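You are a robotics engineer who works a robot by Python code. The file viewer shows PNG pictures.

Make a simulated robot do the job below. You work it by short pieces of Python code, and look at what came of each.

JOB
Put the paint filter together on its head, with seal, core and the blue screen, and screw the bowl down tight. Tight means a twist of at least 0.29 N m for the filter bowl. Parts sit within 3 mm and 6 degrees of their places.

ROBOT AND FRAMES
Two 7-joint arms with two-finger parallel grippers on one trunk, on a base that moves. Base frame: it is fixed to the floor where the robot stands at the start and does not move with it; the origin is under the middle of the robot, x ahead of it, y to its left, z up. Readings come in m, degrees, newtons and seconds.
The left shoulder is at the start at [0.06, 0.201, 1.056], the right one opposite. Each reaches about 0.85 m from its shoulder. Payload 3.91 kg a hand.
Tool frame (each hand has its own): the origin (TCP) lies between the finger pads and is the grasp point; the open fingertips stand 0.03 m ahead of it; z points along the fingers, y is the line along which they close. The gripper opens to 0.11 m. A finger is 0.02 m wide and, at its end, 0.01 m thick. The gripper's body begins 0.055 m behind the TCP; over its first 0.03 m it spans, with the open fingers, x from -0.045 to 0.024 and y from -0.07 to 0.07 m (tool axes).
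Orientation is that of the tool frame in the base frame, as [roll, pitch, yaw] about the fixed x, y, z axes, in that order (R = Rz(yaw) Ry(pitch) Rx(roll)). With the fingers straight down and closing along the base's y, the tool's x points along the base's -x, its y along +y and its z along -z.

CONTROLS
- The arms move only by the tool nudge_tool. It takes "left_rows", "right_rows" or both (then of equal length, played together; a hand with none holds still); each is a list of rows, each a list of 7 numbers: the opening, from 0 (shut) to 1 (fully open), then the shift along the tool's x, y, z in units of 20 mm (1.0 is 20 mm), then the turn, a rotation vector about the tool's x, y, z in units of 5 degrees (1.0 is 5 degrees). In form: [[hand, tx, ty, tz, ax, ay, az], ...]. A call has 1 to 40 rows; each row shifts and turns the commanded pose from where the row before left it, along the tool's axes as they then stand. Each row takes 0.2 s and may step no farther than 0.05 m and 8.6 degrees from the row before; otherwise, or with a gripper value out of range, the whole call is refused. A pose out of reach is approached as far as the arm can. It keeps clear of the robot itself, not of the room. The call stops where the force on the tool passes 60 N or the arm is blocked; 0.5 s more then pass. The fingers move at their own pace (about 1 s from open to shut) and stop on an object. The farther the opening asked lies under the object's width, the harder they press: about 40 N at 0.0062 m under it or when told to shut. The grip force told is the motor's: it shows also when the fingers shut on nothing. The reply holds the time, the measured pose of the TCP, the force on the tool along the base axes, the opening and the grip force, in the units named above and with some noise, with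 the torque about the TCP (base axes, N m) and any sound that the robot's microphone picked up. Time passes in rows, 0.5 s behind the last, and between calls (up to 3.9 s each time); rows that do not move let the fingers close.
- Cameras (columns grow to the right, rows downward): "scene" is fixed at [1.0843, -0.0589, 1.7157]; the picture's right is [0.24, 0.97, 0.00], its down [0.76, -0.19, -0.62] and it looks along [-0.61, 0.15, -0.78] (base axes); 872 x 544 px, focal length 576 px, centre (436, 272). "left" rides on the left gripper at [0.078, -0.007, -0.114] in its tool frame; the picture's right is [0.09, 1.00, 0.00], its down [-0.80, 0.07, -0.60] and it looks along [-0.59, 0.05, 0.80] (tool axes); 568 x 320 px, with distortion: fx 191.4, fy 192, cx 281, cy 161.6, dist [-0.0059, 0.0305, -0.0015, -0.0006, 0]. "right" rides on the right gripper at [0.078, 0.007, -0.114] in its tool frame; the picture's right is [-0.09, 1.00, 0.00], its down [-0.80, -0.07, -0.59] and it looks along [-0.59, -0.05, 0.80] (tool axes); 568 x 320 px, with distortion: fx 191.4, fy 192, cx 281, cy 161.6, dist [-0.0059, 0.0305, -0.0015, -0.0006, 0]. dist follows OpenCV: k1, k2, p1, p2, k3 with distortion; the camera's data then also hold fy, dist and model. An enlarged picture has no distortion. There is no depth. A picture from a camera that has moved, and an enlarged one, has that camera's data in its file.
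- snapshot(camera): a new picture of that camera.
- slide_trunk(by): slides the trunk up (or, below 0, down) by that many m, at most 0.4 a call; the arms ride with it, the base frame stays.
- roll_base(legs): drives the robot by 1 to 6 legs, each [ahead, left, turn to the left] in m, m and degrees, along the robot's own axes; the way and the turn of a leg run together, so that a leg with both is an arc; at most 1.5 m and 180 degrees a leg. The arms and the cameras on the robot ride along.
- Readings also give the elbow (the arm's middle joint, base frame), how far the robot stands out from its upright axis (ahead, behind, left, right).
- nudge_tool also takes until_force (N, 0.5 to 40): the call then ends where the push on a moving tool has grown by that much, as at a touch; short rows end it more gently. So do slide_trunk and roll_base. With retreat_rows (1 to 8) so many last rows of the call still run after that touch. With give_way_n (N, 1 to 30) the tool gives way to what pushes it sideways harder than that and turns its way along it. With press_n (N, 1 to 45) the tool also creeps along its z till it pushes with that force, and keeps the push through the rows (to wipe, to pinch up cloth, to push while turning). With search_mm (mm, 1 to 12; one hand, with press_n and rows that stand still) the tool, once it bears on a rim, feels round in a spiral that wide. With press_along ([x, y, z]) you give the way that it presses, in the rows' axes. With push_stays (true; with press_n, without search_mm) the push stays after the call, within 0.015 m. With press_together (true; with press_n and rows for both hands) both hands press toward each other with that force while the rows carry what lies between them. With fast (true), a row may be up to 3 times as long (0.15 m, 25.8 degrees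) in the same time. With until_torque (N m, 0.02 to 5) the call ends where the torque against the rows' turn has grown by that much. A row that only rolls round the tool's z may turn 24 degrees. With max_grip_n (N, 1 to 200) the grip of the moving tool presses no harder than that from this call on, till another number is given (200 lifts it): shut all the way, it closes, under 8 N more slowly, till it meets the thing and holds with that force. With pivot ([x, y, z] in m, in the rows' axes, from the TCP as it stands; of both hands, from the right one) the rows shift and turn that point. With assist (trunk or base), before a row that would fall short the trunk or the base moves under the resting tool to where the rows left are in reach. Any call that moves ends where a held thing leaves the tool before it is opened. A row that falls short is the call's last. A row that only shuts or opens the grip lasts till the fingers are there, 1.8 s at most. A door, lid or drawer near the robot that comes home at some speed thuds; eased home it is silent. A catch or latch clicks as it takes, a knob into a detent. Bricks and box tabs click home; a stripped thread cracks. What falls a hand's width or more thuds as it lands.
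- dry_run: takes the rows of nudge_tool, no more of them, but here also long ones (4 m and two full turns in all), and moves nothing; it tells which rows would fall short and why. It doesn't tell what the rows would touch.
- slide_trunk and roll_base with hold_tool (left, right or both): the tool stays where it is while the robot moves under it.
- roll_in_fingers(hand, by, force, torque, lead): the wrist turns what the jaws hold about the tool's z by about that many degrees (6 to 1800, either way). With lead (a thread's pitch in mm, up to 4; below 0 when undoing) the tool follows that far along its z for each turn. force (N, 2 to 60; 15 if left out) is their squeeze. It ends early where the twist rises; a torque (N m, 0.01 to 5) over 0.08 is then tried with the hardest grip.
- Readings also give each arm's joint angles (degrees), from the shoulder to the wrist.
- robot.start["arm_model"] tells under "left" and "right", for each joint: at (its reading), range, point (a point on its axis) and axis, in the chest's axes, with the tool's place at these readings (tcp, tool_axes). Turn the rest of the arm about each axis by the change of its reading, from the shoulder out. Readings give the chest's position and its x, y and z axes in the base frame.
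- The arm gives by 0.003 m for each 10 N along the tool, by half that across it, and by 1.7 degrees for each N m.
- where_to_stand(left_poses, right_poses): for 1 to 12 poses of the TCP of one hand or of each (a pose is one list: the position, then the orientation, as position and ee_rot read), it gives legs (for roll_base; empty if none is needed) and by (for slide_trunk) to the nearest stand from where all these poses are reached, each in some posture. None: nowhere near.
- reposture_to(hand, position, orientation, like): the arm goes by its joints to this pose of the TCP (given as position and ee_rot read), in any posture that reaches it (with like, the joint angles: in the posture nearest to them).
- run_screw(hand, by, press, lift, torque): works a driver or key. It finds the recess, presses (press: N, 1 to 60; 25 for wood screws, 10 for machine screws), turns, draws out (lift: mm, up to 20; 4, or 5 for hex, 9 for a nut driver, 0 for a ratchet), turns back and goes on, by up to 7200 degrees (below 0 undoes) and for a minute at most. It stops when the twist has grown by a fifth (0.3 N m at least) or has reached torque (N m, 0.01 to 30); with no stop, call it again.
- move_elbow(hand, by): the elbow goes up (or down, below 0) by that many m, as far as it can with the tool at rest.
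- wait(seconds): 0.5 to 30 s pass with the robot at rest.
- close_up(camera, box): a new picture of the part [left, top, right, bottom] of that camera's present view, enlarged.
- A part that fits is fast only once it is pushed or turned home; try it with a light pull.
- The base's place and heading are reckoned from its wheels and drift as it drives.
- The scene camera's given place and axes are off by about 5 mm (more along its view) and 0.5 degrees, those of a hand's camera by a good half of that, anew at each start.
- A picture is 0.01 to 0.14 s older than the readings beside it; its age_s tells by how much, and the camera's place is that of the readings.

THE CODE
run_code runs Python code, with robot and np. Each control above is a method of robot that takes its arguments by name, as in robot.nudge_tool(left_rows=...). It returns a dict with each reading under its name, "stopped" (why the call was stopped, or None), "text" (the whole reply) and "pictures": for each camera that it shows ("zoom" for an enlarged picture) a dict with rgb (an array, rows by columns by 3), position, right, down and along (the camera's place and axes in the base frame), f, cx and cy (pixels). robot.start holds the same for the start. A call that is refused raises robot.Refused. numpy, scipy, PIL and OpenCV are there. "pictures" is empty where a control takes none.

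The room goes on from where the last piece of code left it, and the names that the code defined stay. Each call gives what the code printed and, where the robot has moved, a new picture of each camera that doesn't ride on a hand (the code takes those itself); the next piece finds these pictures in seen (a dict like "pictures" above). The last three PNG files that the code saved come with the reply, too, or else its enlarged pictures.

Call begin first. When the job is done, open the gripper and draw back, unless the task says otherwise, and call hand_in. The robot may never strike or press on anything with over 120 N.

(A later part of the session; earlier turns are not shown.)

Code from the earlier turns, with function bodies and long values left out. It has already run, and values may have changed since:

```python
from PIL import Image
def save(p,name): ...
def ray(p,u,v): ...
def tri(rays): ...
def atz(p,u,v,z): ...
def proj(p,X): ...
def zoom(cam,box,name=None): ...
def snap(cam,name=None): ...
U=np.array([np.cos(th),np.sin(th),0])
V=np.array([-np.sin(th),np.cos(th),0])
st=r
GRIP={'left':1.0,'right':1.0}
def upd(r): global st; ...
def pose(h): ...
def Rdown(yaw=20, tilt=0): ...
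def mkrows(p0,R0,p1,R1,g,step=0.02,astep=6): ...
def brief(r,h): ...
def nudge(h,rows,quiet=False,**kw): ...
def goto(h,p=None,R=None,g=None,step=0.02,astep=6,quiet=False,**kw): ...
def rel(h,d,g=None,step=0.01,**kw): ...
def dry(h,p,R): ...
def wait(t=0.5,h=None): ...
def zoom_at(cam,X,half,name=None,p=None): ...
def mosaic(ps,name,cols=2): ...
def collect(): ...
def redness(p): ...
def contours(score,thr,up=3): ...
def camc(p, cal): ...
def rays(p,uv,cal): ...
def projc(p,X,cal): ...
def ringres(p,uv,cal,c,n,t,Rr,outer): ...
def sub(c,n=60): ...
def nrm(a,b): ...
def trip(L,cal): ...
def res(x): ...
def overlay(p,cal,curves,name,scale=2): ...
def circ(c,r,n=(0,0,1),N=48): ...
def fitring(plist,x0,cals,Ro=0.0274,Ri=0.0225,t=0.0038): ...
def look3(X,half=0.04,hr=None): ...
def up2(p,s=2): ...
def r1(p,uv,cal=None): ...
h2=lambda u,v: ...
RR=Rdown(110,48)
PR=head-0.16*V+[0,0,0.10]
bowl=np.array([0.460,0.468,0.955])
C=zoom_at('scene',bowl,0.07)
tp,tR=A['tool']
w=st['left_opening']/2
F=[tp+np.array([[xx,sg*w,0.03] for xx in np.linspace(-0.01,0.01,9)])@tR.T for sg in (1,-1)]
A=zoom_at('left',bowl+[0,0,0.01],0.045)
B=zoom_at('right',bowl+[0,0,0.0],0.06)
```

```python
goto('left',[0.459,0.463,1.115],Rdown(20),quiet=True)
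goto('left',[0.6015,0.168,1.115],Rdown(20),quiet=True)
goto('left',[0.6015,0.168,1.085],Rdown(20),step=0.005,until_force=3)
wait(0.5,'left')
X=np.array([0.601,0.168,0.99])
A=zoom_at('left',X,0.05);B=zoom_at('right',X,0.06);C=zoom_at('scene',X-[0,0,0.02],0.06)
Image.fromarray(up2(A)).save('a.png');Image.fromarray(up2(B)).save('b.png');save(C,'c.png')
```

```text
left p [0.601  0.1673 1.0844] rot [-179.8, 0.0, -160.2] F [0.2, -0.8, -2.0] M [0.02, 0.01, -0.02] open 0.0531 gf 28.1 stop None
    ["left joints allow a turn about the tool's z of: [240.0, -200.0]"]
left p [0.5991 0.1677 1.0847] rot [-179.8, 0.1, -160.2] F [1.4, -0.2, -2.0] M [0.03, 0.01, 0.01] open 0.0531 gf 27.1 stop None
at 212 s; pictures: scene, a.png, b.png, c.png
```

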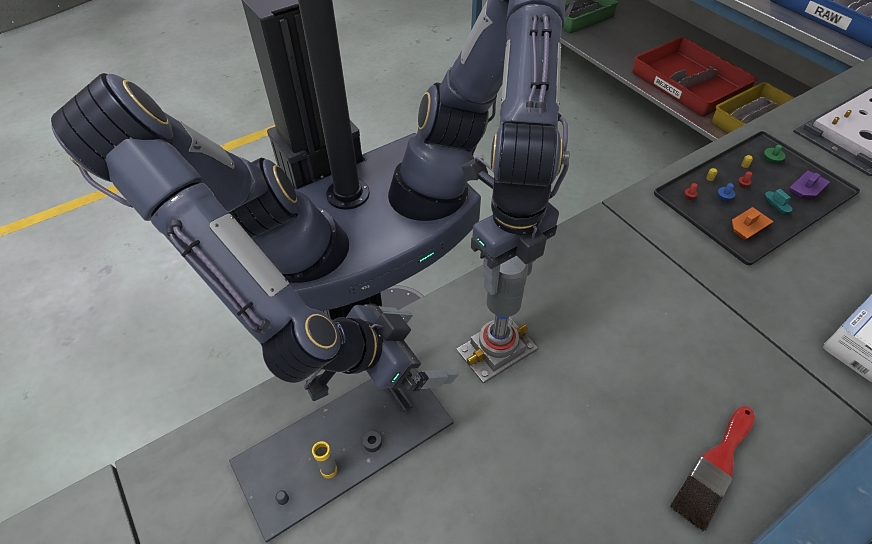

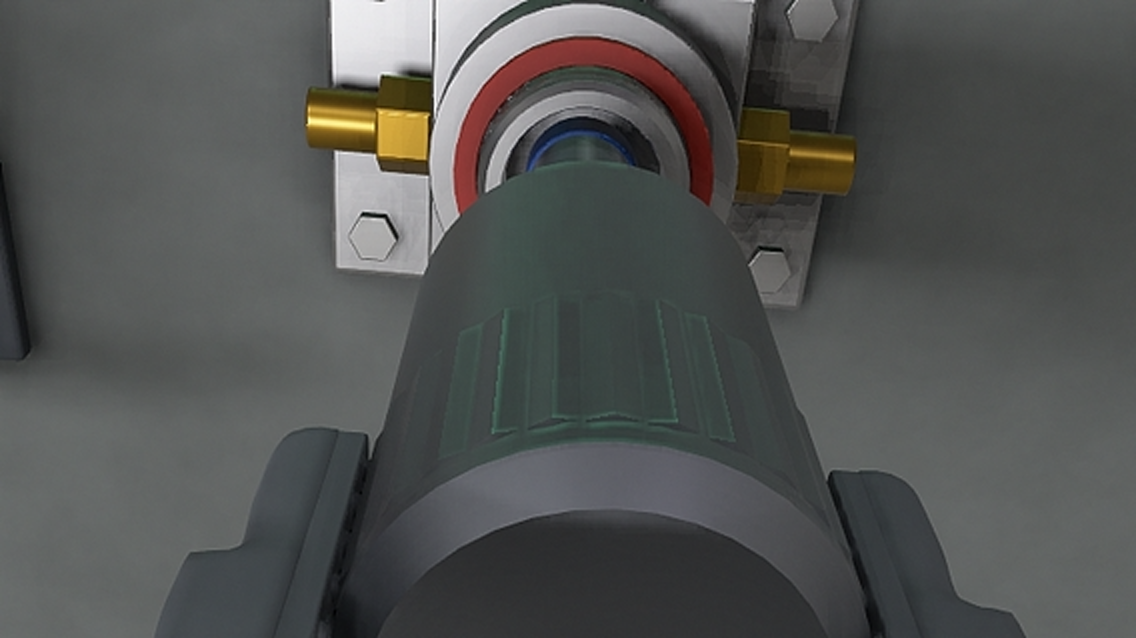

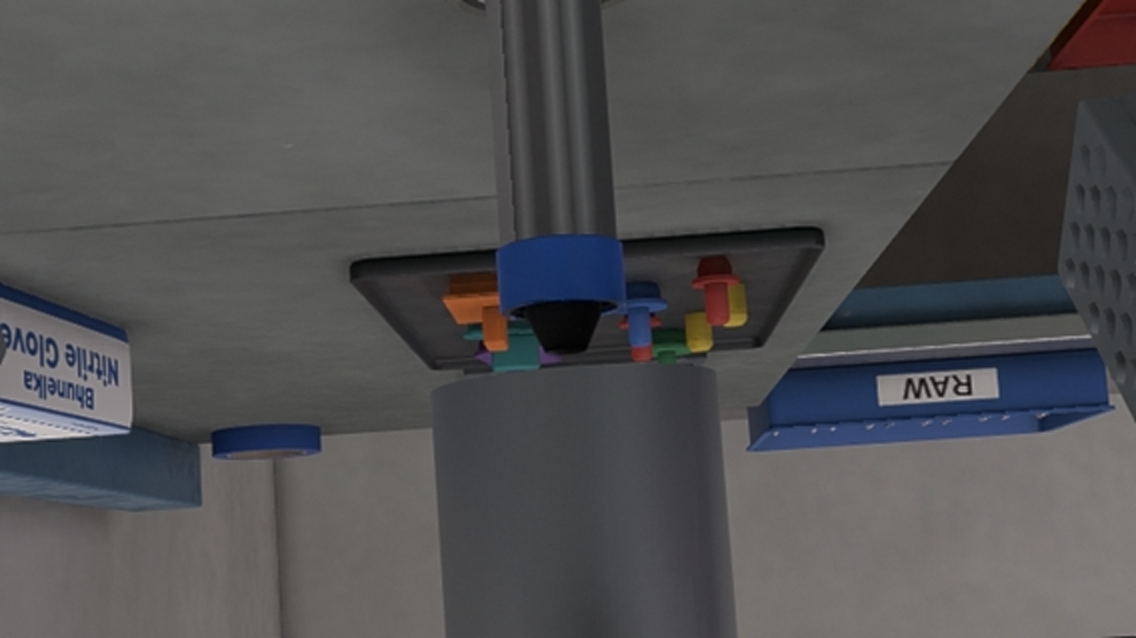

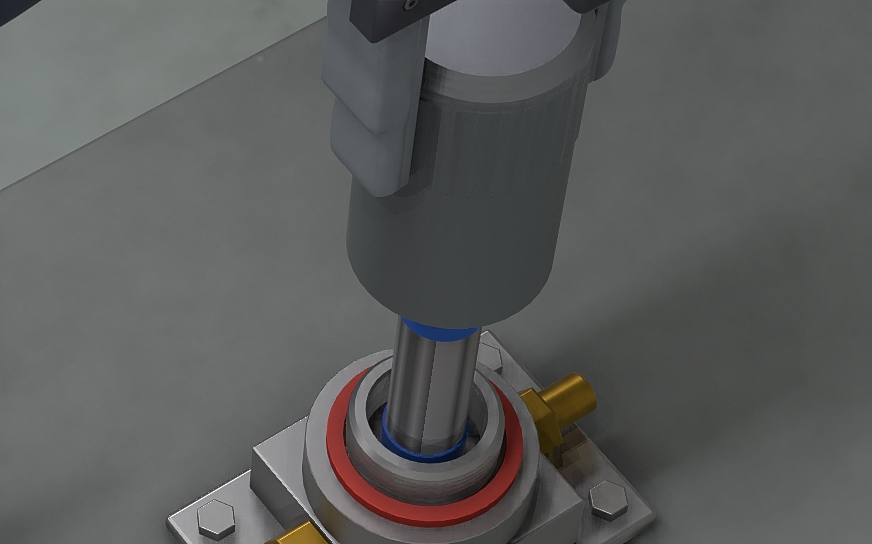

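```python
rel('left',0.0012*U+[0,0,-0.073],step=0.003,until_force=3)
wait(0.5,'left')
X=np.array([0.601,0.168,0.925])
A=zoom_at('left',X,0.045);B=zoom_at('right',X,0.04);C=zoom_at('scene',X+[0,0,0.01],0.055)
Image.fromarray(up2(A)).save('a.png');Image.fromarray(up2(B)).save('b.png');save(C,'c.png')
```

```text
left p [0.6019 0.1671 1.0112] rot [-179.8, 0.1, -160.2] F [0.0, 0.6, -1.2] M [-0.01, 0.02, -0.03] open 0.0531 gf 27.9 stop None
    ["left joints allow a turn about the tool's z of: [240.0, -200.0]"]
left p [0.6019 0.1669 1.0112] rot [-179.8, 0.1, -160.2] F [0.6, -0.5, -1.4] M [-0.01, -0.02, 0.03] open 0.0531 gf 27.6 stop None
at 218 s; pictures: scene, a.png, b.png, c.png
```

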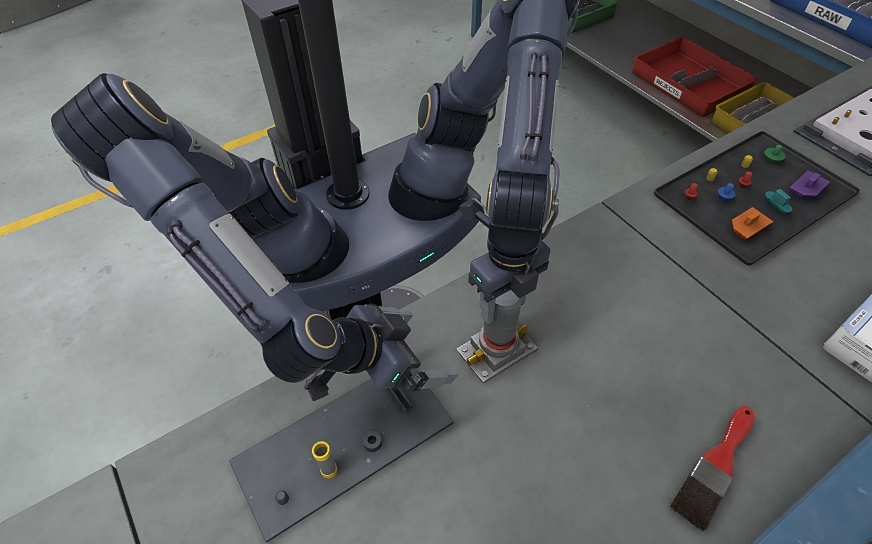

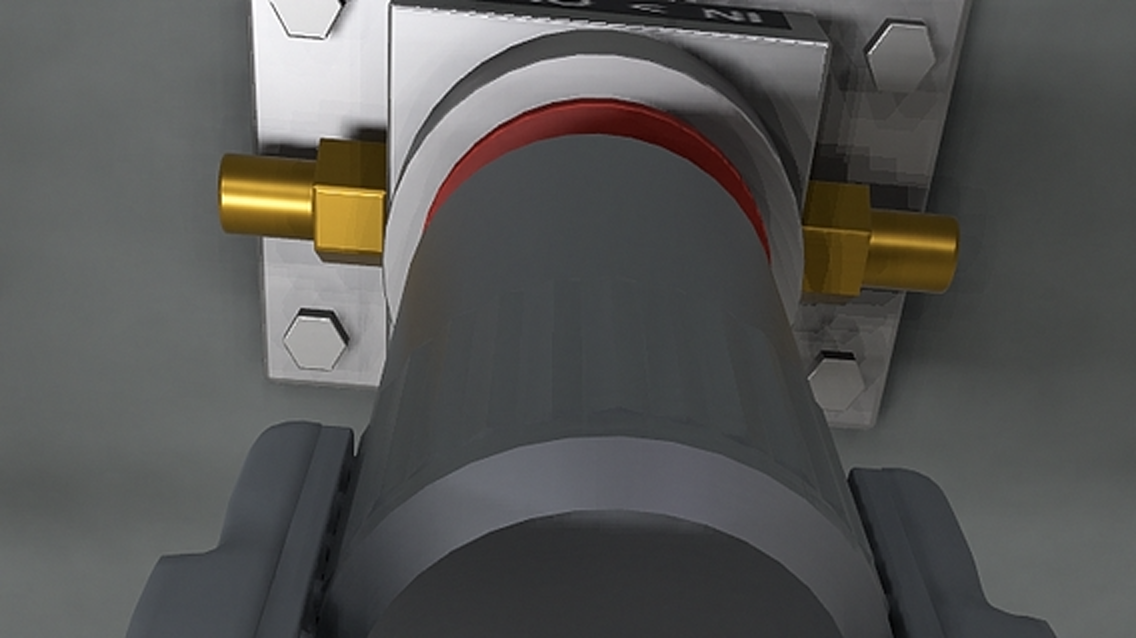

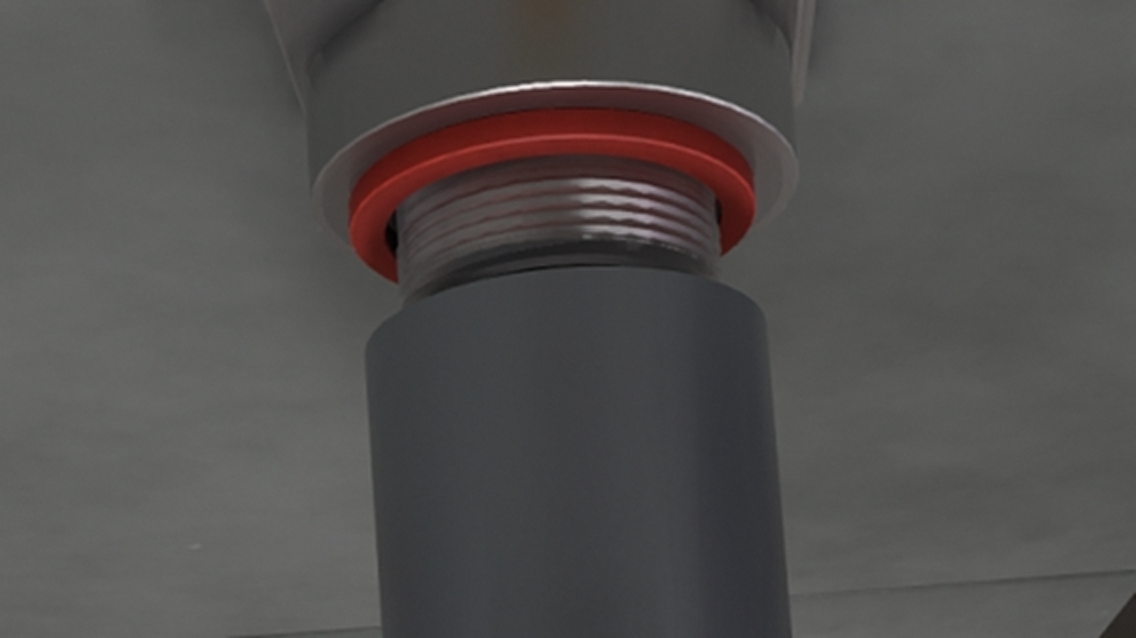

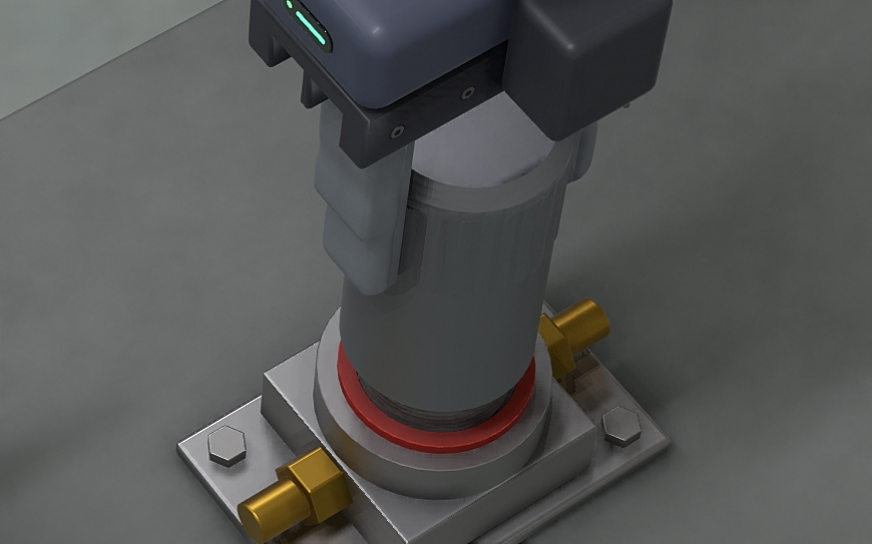

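```python
r=rel('left',[0,0,-0.018],step=0.001,until_force=4)
wait(0.5,'left')
A=zoom_at('left',X,0.045);B=zoom_at('right',X,0.04);C=zoom_at('scene',X+[0,0,0.01],0.055)
Image.fromarray(up2(A)).save('a.png');Image.fromarray(up2(B)).save('b.png');save(C,'c.png')
```

```text
left p [0.6013 0.167  1.0029] rot [-179.9, 0.1, -160.2] F [1.3, 1.0, 0.5] M [0.02, 0.03, -0.01] open 0.0531 gf 27.5 stop stopped in row 12 (left hand): the force on the tool changed by as much as was asked; the commanded pose now lies on the row's line, as far along as the tool got
    ["left joints allow a turn about the tool's z of: [240.0, -200.0]", "stopped in row 12 (left hand): the force on the tool changed by as much as was asked; the commanded pose now lies on the row's line, as far along as the tool got"]
left p [0.6012 0.167  1.0029] rot [-179.9, 0.1, -160.2] F [2.5, 0.0, -1.7] M [0.08, 0.03, -0.03] open 0.0531 gf 27.8 stop None
at 221 s; pictures: scene, a.png, b.png, c.png
```

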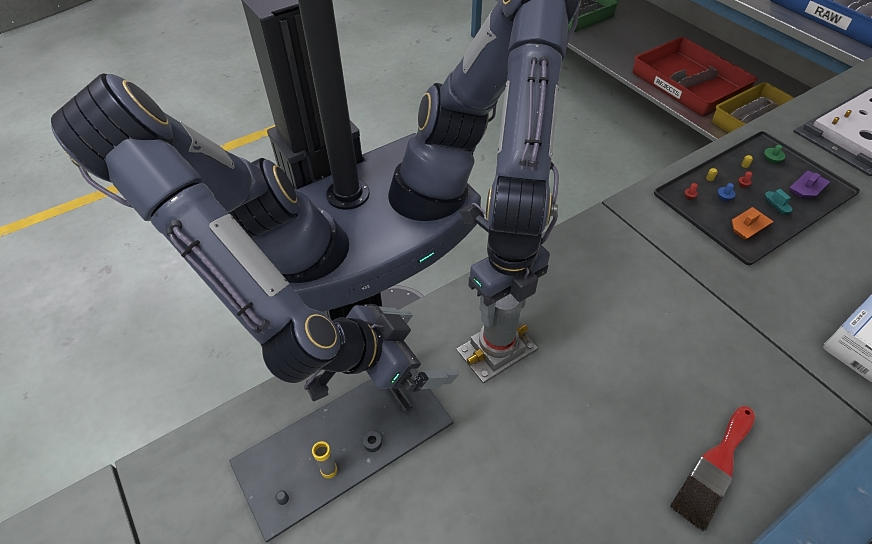

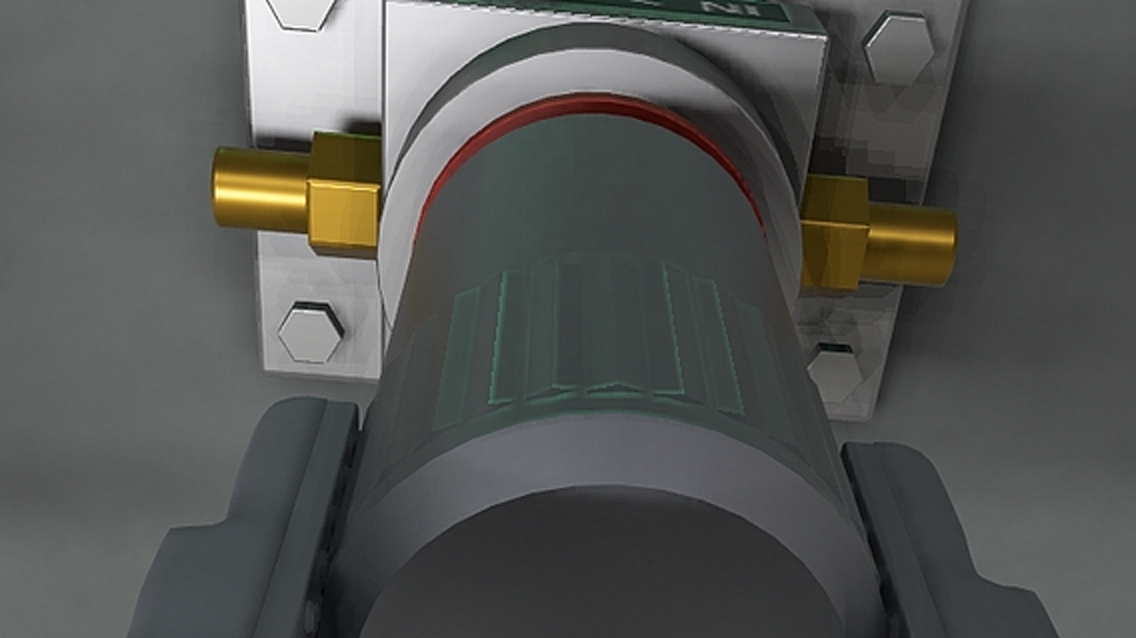

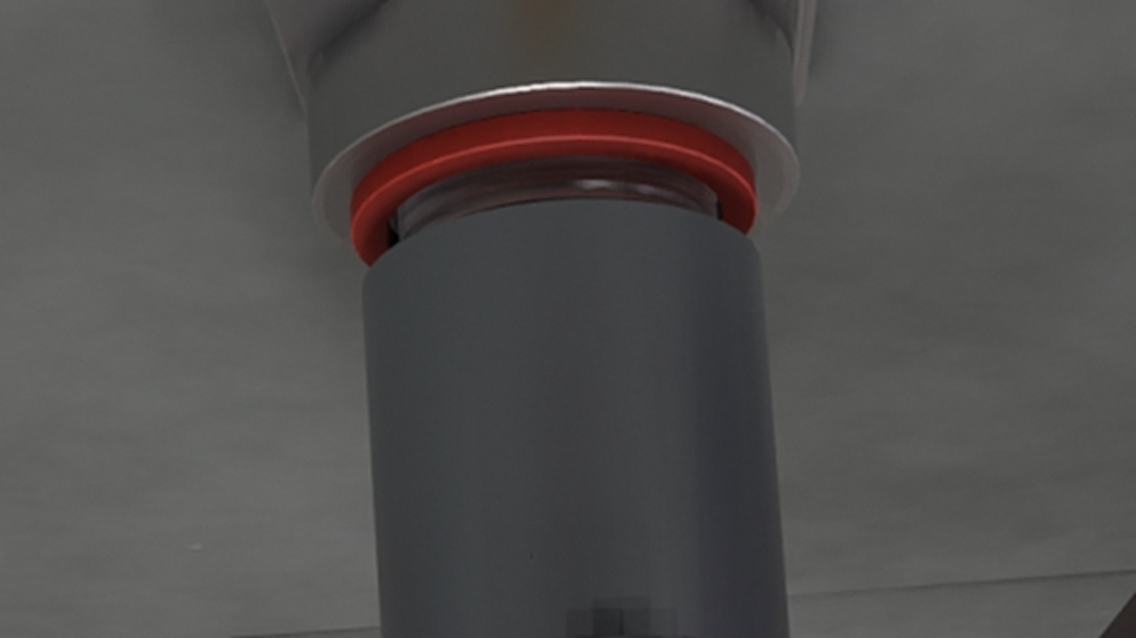

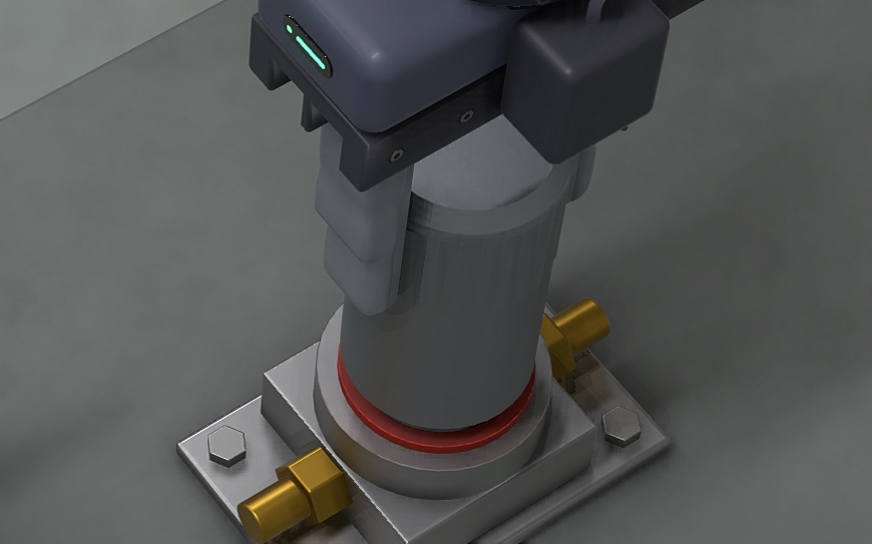

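```python
rel('left',[0.0005,0.0,0],quiet=True)
r=nudge('left',[[0,0,0,0,0,0,0]]*8,press_n=6)
wait(1,'left')
B=zoom_at('right',X,0.04);Image.fromarray(up2(B)).save('b.png')
```

```text
left p [0.6013 0.167  1.0029] rot [-179.9, 0.1, -160.2] F [-1.3, 0.6, 3.6] M [0.05, 0.08, -0.02] open 0.0531 gf 27.7 stop None
    ["left joints allow a turn about the tool's z of: [240.0, -200.0]"]
left p [0.6013 0.167  1.0029] rot [-179.9, 0.1, -160.2] F [-0.4, -0.2, 2.7] M [0.08, 0.06, -0.02] open 0.0531 gf 27.9 stop None
at 224 s; pictures: scene, b.png
```

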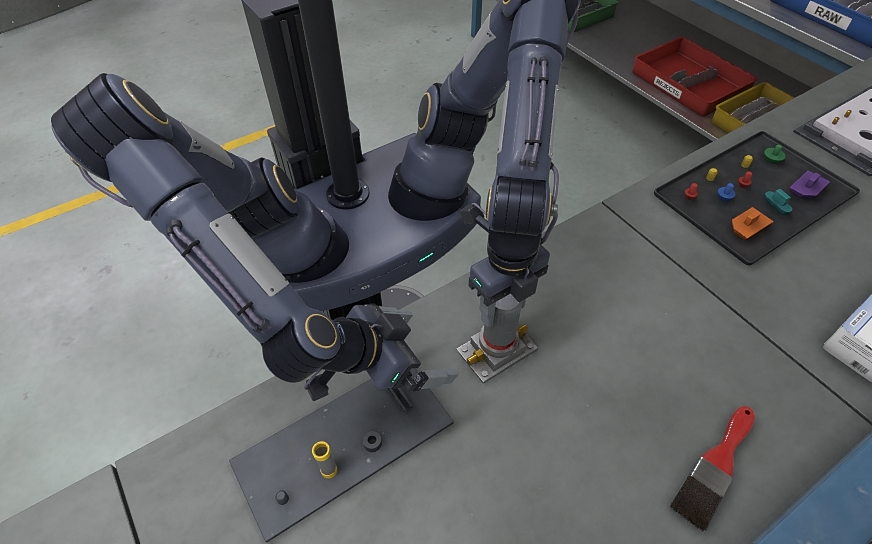

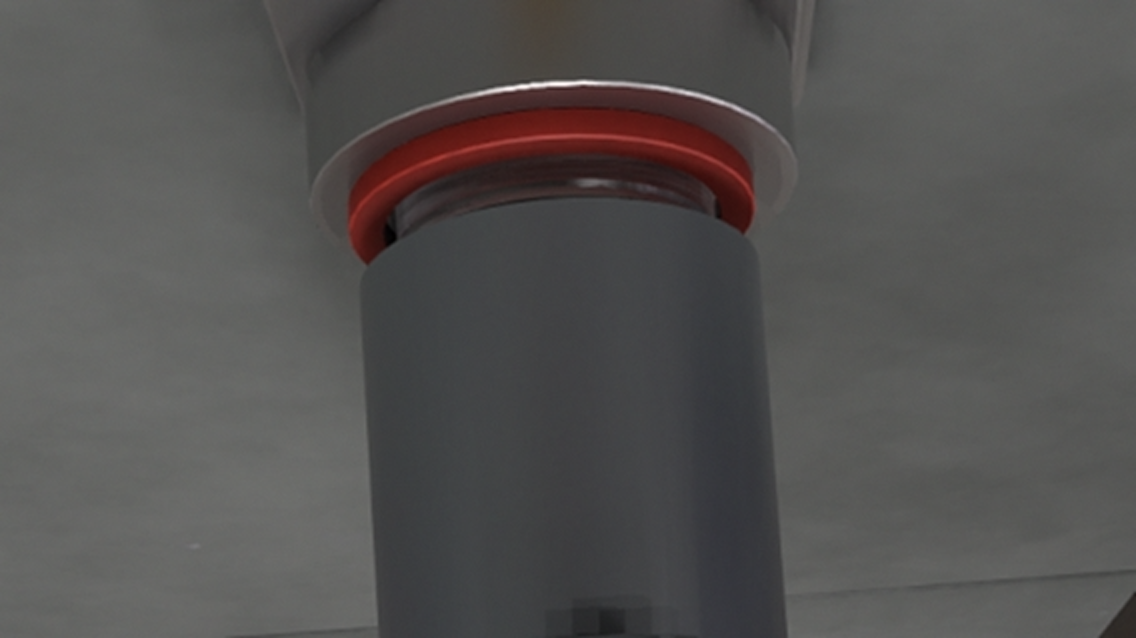

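```python
def turn(deg,g=0.0,per=10,**kw):
    n=int(np.ceil(abs(deg)/per))
    r=upd(robot.nudge_tool(left_rows=[[g,0,0,0,0,0,deg/n/5]]*n,**kw));GRIP['left']=g
    brief(r,'left');return r
for i in range(3):
    r=turn(60,press_n=6,until_torque=0.25)
    if r['stopped']: break
B=zoom_at('right',X,0.04);Image.fromarray(up2(B)).save('b.png')
```

```text
left p [0.6021 0.1674 1.0012] rot [-180.0, 0.1, 140.0] F [-1.7, -1.7, 6.2] M [-0.01, 0.0, 0.06] open 0.0531 gf 27.5 stop None
    ["left joints allow a turn about the tool's z of: [180.0, -260.0]"]
left p [0.6008 0.1674 1.0014] rot [-179.9, 0.0, 80.3] F [-2.3, -1.0, 2.8] M [0.01, -0.06, 0.02] open 0.0531 gf 28.0 stop None
    ["left joints allow a turn about the tool's z of: [120.0, -320.0]"]
left p [0.5994 0.1672 1.0007] rot [-179.9, 0.1, 20.1] F [-4.6, -1.5, 3.7] M [-0.02, -0.04, 0.07] open 0.0531 gf 28.0 stop None
    ["left joints allow a turn about the tool's z of: [60.0, -360.0]"]
at 230 s; pictures: scene, b.png
```

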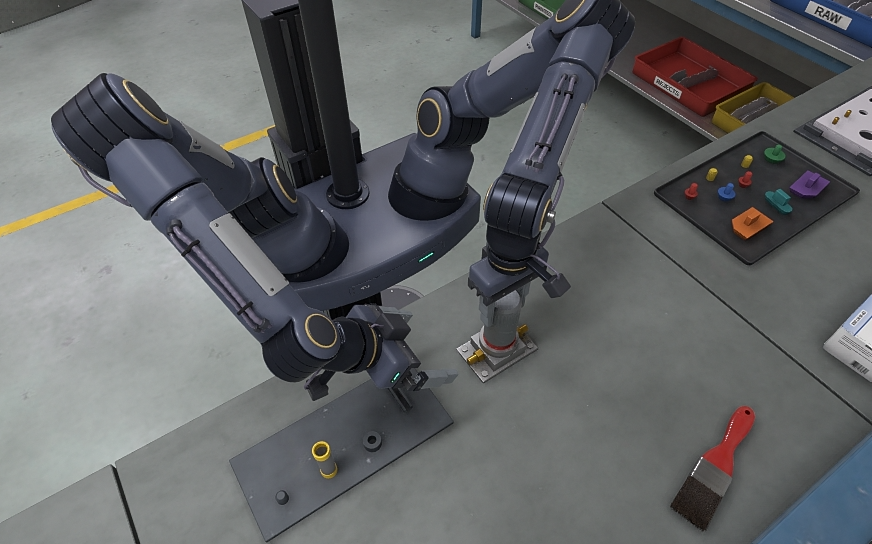

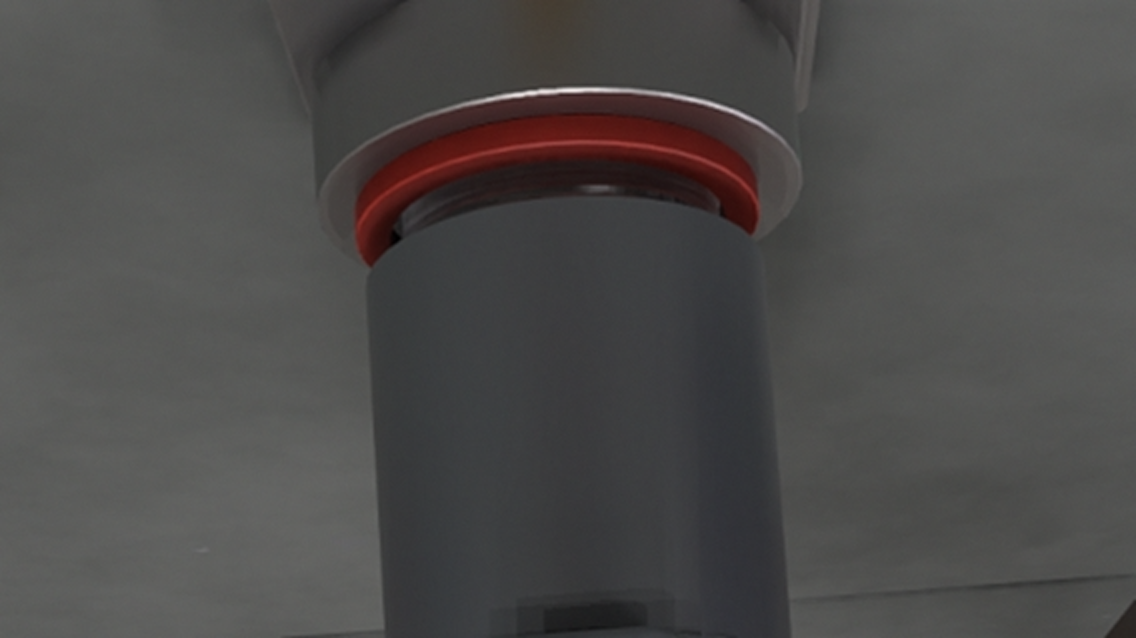

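```python
p0,R0_=pose('left')
rel('left',[-0.0007,-0.0002,0.0012],quiet=True);wait(0.5,'left')
nudge('left',[[0.62,0,0,0,0,0,0]]*4)
turn(-240,g=0.62,per=20)
AX=np.array([0.6003,0.1672])
def centre(z,yaw=None):
    p,R=pose('left')
    yaw=st['left_ee_rot'][2]+180 if yaw is None else yaw
    goto('left',np.r_[AX,z],Rdown(yaw),step=0.002,quiet=True)
centre(1.001);wait(0.5,'left')
nudge('left',[[0.0,0,0,0,0,0,0]]*5,max_grip_n=15)
wait(0.5,'left')
B=zoom_at('right',X,0.04);Image.fromarray(up2(B)).save('b.png')
```

```text
left p [0.5994 0.1672 1.0007] rot [-179.9, 0.1, 20.0] F [-2.6, -0.2, 1.6] M [0.01, -0.08, 0.05] open 0.0531 gf 28.3 stop None
left p [0.5996 0.1669 1.0004] rot [-179.9, 0.1, 20.0] F [-0.1, 0.0, -1.1] M [0.0, -0.01, -0.02] open 0.0679 gf 0.1 stop None
    ["left joints allow a turn about the tool's z of: [60.0, -360.0]"]
left p [0.6012 0.168  1.0014] rot [179.8, 0.0, -100.1] F [0.2, 0.1, 0.8] M [-0.02, 0.02, 0.01] open 0.0679 gf 0.0 stop None
    ["left joints allow a turn about the tool's z of: [300.0, -140.0]"]
left p [0.5996 0.1675 1.0002] rot [-179.9, -0.1, -100.0] F [0.1, 0.2, -0.7] M [-0.02, 0.01, 0.0] open 0.0679 gf 0.0 stop None
left p [0.5998 0.166  0.9993] rot [180.0, -0.1, -100.0] F [2.8, -0.3, 1.5] M [0.04, 0.0, -0.01] open 0.0538 gf 11.7 stop None
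    ["left joints allow a turn about the tool's z of: [300.0, -140.0]"]
left p [0.5998 0.166  0.9993] rot [180.0, -0.1, -100.0] F [3.0, 0.2, 1.6] M [-0.04, -0.03, 0.01] open 0.0538 gf 11.7 stop None
at 239 s; pictures: scene, b.png
```

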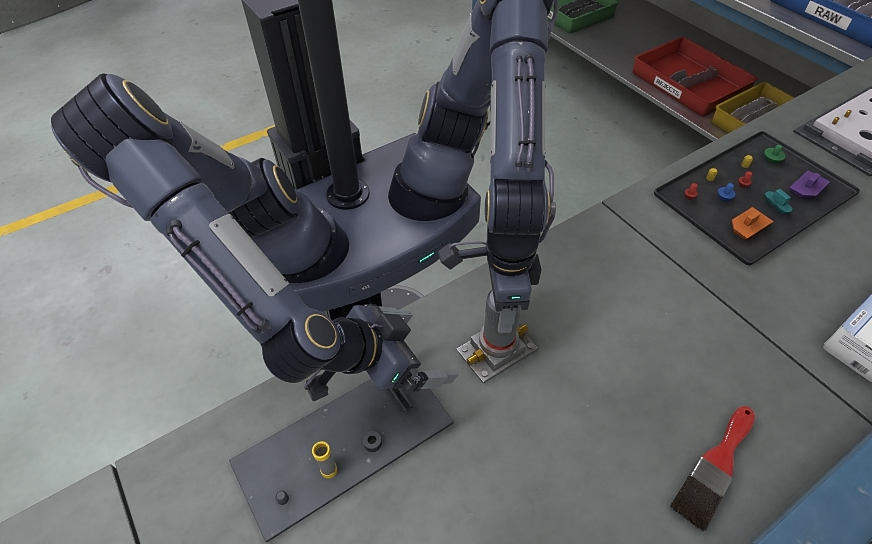

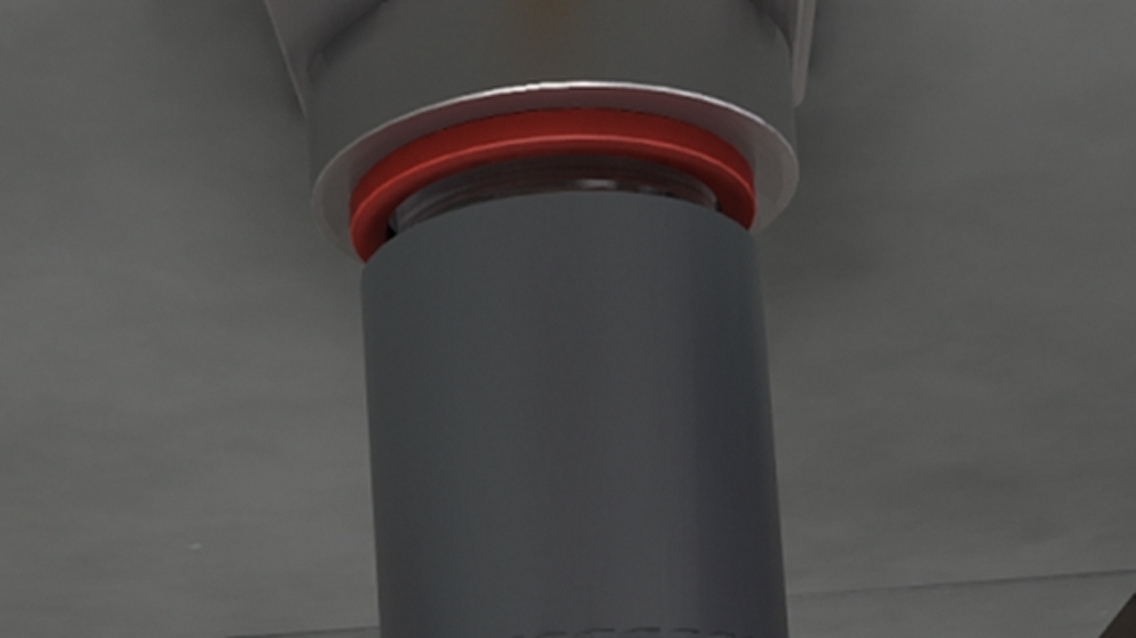

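```python
rel('left',[0.0006,0,0.0018],step=0.0005,until_force=6);wait(0.5,'left')
B1=zoom_at('right',X,0.04)
rel('left',[0,0,-0.0015],step=0.0005,quiet=True)
for i in range(4):
    r=turn(60,press_n=4,until_torque=0.2)
    if r['stopped']: break
B=zoom_at('right',X,0.04);mosaic([B1,B],'b.png')
```

```text
left p [0.5998 0.166  0.9993] rot [180.0, -0.1, -100.0] F [0.0, -2.2, -2.8] M [-0.01, -0.07, -0.01] open 0.0537 gf 12.2 stop None
    ["left joints allow a turn about the tool's z of: [300.0, -140.0]"]
left p [0.5998 0.166  0.9993] rot [180.0, -0.1, -100.0] F [0.1, -0.2, -3.4] M [-0.04, -0.06, 0.03] open 0.0537 gf 11.7 stop None
left p [0.5988 0.1665 1.0016] rot [-179.9, 0.0, -160.0] F [-5.3, -0.3, 3.1] M [-0.02, -0.05, 0.01] open 0.0537 gf 12.0 stop None
    ["left joints allow a turn about the tool's z of: [240.0, -200.0]"]
left p [0.6001 0.1689 0.9991] rot [-179.9, -0.1, 140.1] F [-3.8, 4.5, 2.2] M [-0.06, 0.01, 0.08] open 0.0537 gf 11.8 stop None
    ["left joints allow a turn about the tool's z of: [180.0, -260.0]"]
left p [0.6003 0.1687 0.9988] rot [180.0, 0.0, 80.2] F [0.0, 3.6, 2.2] M [-0.04, 0.07, 0.04] open 0.0538 gf 11.8 stop None
    ["left joints allow a turn about the tool's z of: [120.0, -320.0]"]
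left p [0.6016 0.1681 0.9991] rot [180.0, -0.3, 20.1] F [2.5, 2.0, 0.7] M [-0.01, 0.08, 0.05] open 0.0538 gf 12.1 stop None
    ["left joints allow a turn about the tool's z of: [60.0, -360.0]"]
at 249 s; pictures: scene, b.png
```

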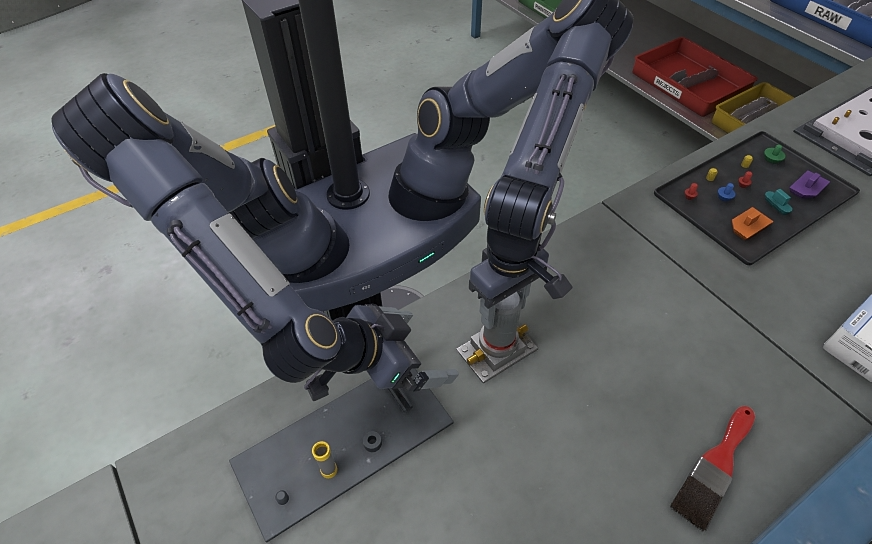

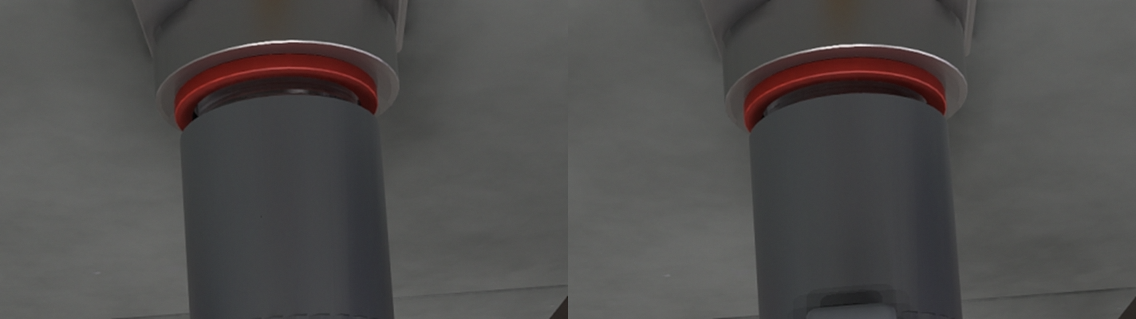

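```python
AX=np.array([0.6005,0.1677])
def regrip(back=240,grip=15,z=None):
    z=pose('left')[0][2] if z is None else z
    nudge('left',[[0.62,0,0,0,0,0,0]]*4,quiet=True)
    n=int(np.ceil(back/20));nudge('left',[[0.62,0,0,0,0,0,-back/n/5]]*n,quiet=True)
    centre(z);wait(0.5);centre(z)
    nudge('left',[[0.0,0,0,0,0,0,0]]*5,max_grip_n=grip)
ims=[]
stop=False
for k in range(3):
    regrip(240,z=0.998-0.0013*k)
    for i in range(2):
        r=turn(120,press_n=3,until_torque=0.2)
        if r['stopped']: stop=True;break
    ims.append(zoom_at('right',X,0.04))
    if stop: break
mosaic(ims,'b.png')
```

```text
left p [0.6007 0.1681 0.9979] rot [-180.0, 0.0, -100.2] F [1.0, 0.6, 1.7] M [0.03, 0.31, -0.01] open 0.0536 gf 11.6 stop None
    ["left joints allow a turn about the tool's z of: [300.0, -140.0]"]
left p [0.6017 0.167  0.9971] rot [180.0, 0.0, 139.8] F [3.3, -1.6, 0.7] M [0.01, 0.03, 0.03] open 0.0535 gf 12.0 stop None
    ["left joints allow a turn about the tool's z of: [180.0, -260.0]"]
left p [0.5986 0.1684 0.9972] rot [-179.9, 0.0, 19.7] F [-0.1, -1.6, 1.7] M [0.0, -0.04, 0.07] open 0.0535 gf 12.1 stop None
    ["left joints allow a turn about the tool's z of: [60.0, -360.0]"]
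left p [0.6008 0.169  0.9963] rot [-180.0, 0.4, -100.1] F [-0.1, -0.7, 0.4] M [0.08, 0.22, 0.01] open 0.0529 gf 12.2 stop None
    ["left joints allow a turn about the tool's z of: [300.0, -140.0]"]
left p [0.6012 0.1676 0.9957] rot [180.0, 0.2, 139.6] F [2.6, -2.2, 0.7] M [-0.26, 0.11, 0.05] open 0.0529 gf 12.0 stop None
    ["left joints allow a turn about the tool's z of: [180.0, -260.0]"]
left p [0.5995 0.1662 0.993 ] rot [180.0, -0.1, 19.6] F [-4.1, -2.0, 0.6] M [-0.16, -0.07, 0.02] open 0.0529 gf 12.3 stop None
    ["left joints allow a turn about the tool's z of: [60.0, -360.0]"]
left p [0.5999 0.168  0.9959] rot [179.9, 0.2, -100.0] F [-0.9, 0.1, 0.0] M [0.01, -0.07, -0.03] open 0.0534 gf 12.1 stop None
    ["left joints allow a turn about the tool's z of: [300.0, -140.0]"]
left p [0.5998 0.1684 0.9952] rot [180.0, 0.0, 139.8] F [-0.8, -0.7, 0.9] M [0.0, -0.04, -0.03] open 0.0534 gf 11.6 stop None
    ["left joints allow a turn about the tool's z of: [180.0, -260.0]"]
left p [0.5991 0.1679 0.9939] rot [180.0, -0.1, 19.8] F [2.2, -1.3, 1.1] M [-0.01, 0.0, 0.01] open 0.0534 gf 11.8 stop None
    ["left joints allow a turn about the tool's z of: [60.0, -360.0]"]
at 293 s; pictures: scene, b.png
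```

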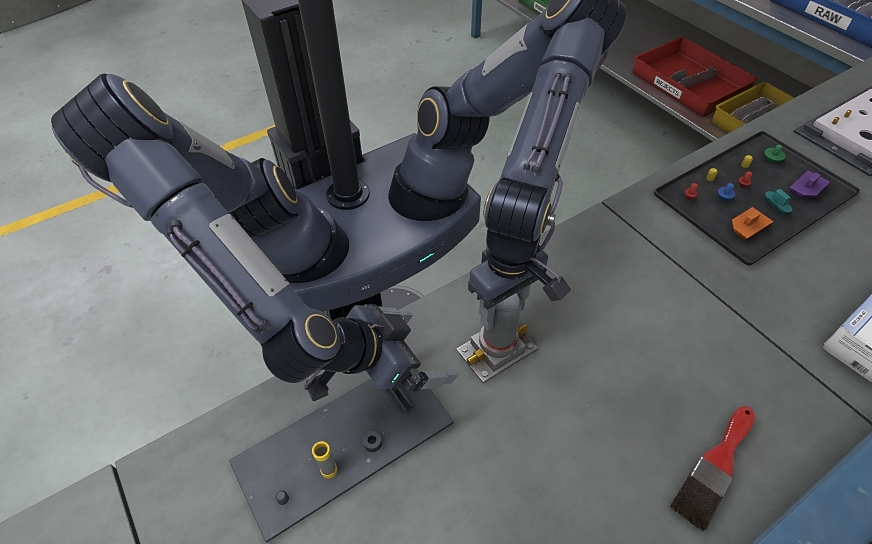

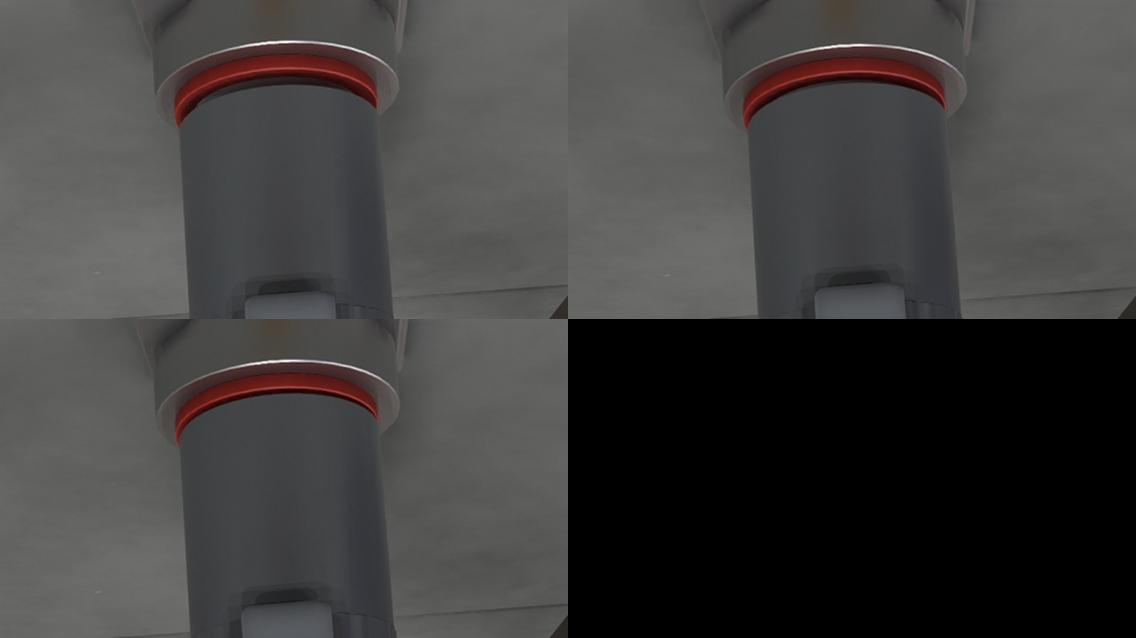

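```python
regrip(240,grip=25,z=0.994)
for i in range(2):
    r=turn(120,per=5,press_n=3,until_torque=0.15)
    if r['stopped']: break
wait(1,'left')
B=zoom_at('right',X,0.04);Image.fromarray(up2(B)).save('b.png')
```

```text
left p [0.5997 0.1687 0.9948] rot [-179.9, -0.1, -100.0] F [1.6, 0.6, 1.8] M [-0.01, 0.06, -0.01] open 0.0539 gf 24.0 stop None
    ["left joints allow a turn about the tool's z of: [300.0, -140.0]"]
left p [0.6003 0.1674 0.994 ] rot [180.0, 0.1, 140.1] F [3.3, 0.1, 3.2] M [-0.03, 0.05, 0.05] open 0.0539 gf 23.7 stop None
    ["left joints allow a turn about the tool's z of: [180.0, -260.0]"]
left p [0.6014 0.1667 0.9943] rot [180.0, -0.1, 20.2] F [2.8, -2.0, 4.0] M [-0.05, 0.04, 0.02] open 0.0539 gf 23.8 stop None
    ["left joints allow a turn about the tool's z of: [60.0, -360.0]"]
left p [0.6014 0.1667 0.9943] rot [180.0, -0.1, 20.2] F [2.6, -1.0, 3.9] M [0.01, 0.07, 0.02] open 0.0539 gf 24.2 stop None
at 312 s; pictures: scene, b.png
```

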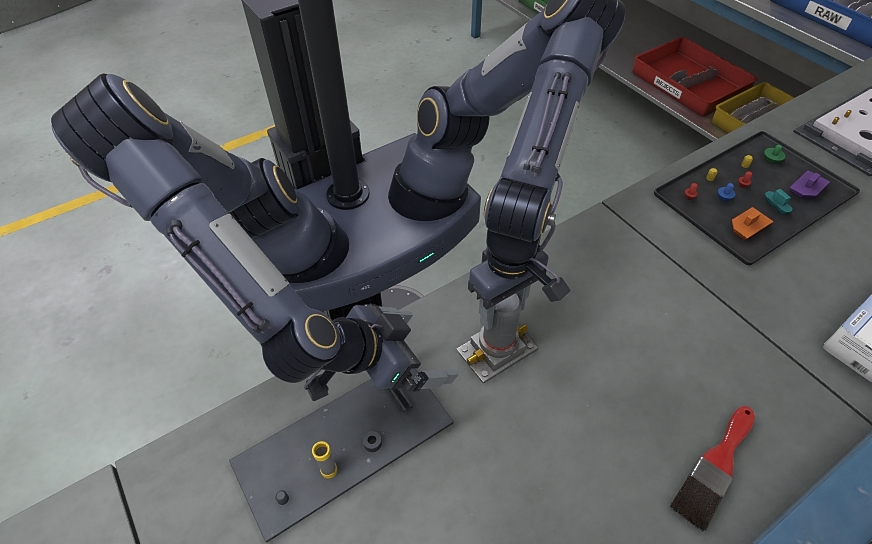

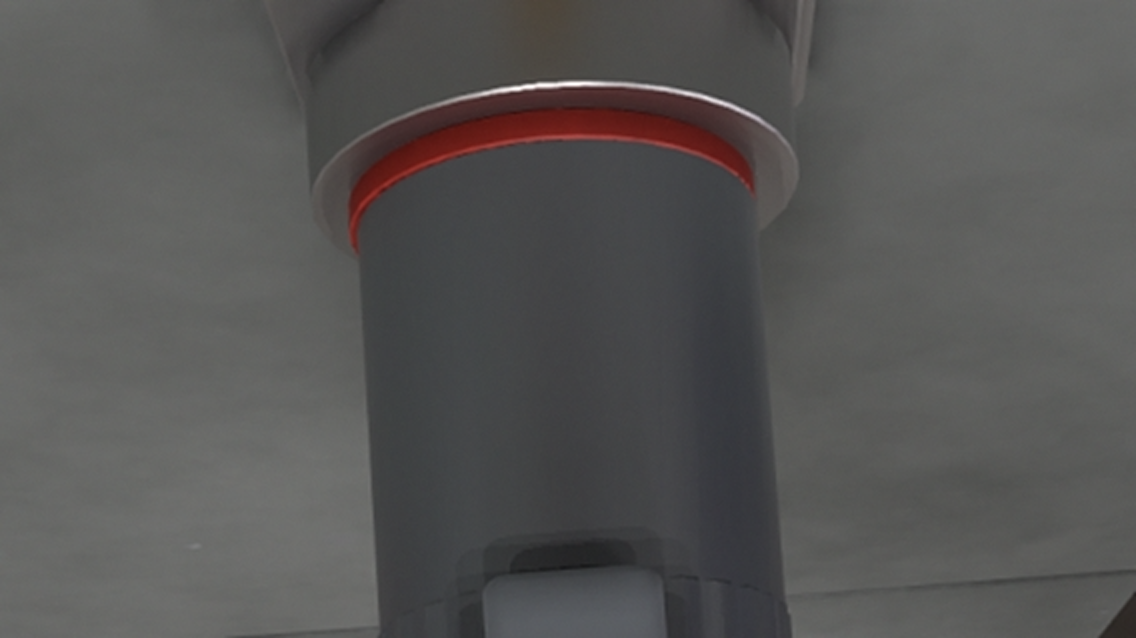

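```python
regrip(220,grip=30,z=0.993)
r=turn(120,per=3,press_n=3,until_torque=0.17)
wait(1,'left')
B=zoom_at('right',X,0.04);Image.fromarray(up2(B)).save('b.png')
```

```text
left p [0.6017 0.1672 0.9929] rot [-179.9, -0.4, -120.0] F [-0.3, 0.1, 2.2] M [0.13, 0.16, 0.0] open 0.053 gf 27.7 stop None
    ["left joints allow a turn about the tool's z of: [280.0, -160.0]"]
left p [0.602  0.1669 0.9927] rot [179.9, -0.2, -152.1] F [0.4, -1.2, 0.2] M [-0.08, -0.33, -0.12] open 0.053 gf 28.1 stop stopped in row 12 (left hand): the torque grew by the amount asked; the commanded pose is now the measured one
    ["left joints allow a turn about the tool's z of: [250.0, -190.0]", 'stopped in row 12 (left hand): the torque grew by the amount asked; the commanded pose is now the measured one']
left p [0.602  0.1669 0.9927] rot [180.0, -0.4, -151.9] F [-2.2, -0.9, 0.4] M [-0.13, -0.34, -0.13] open 0.053 gf 27.5 stop None
at 324 s; pictures: scene, b.png
```

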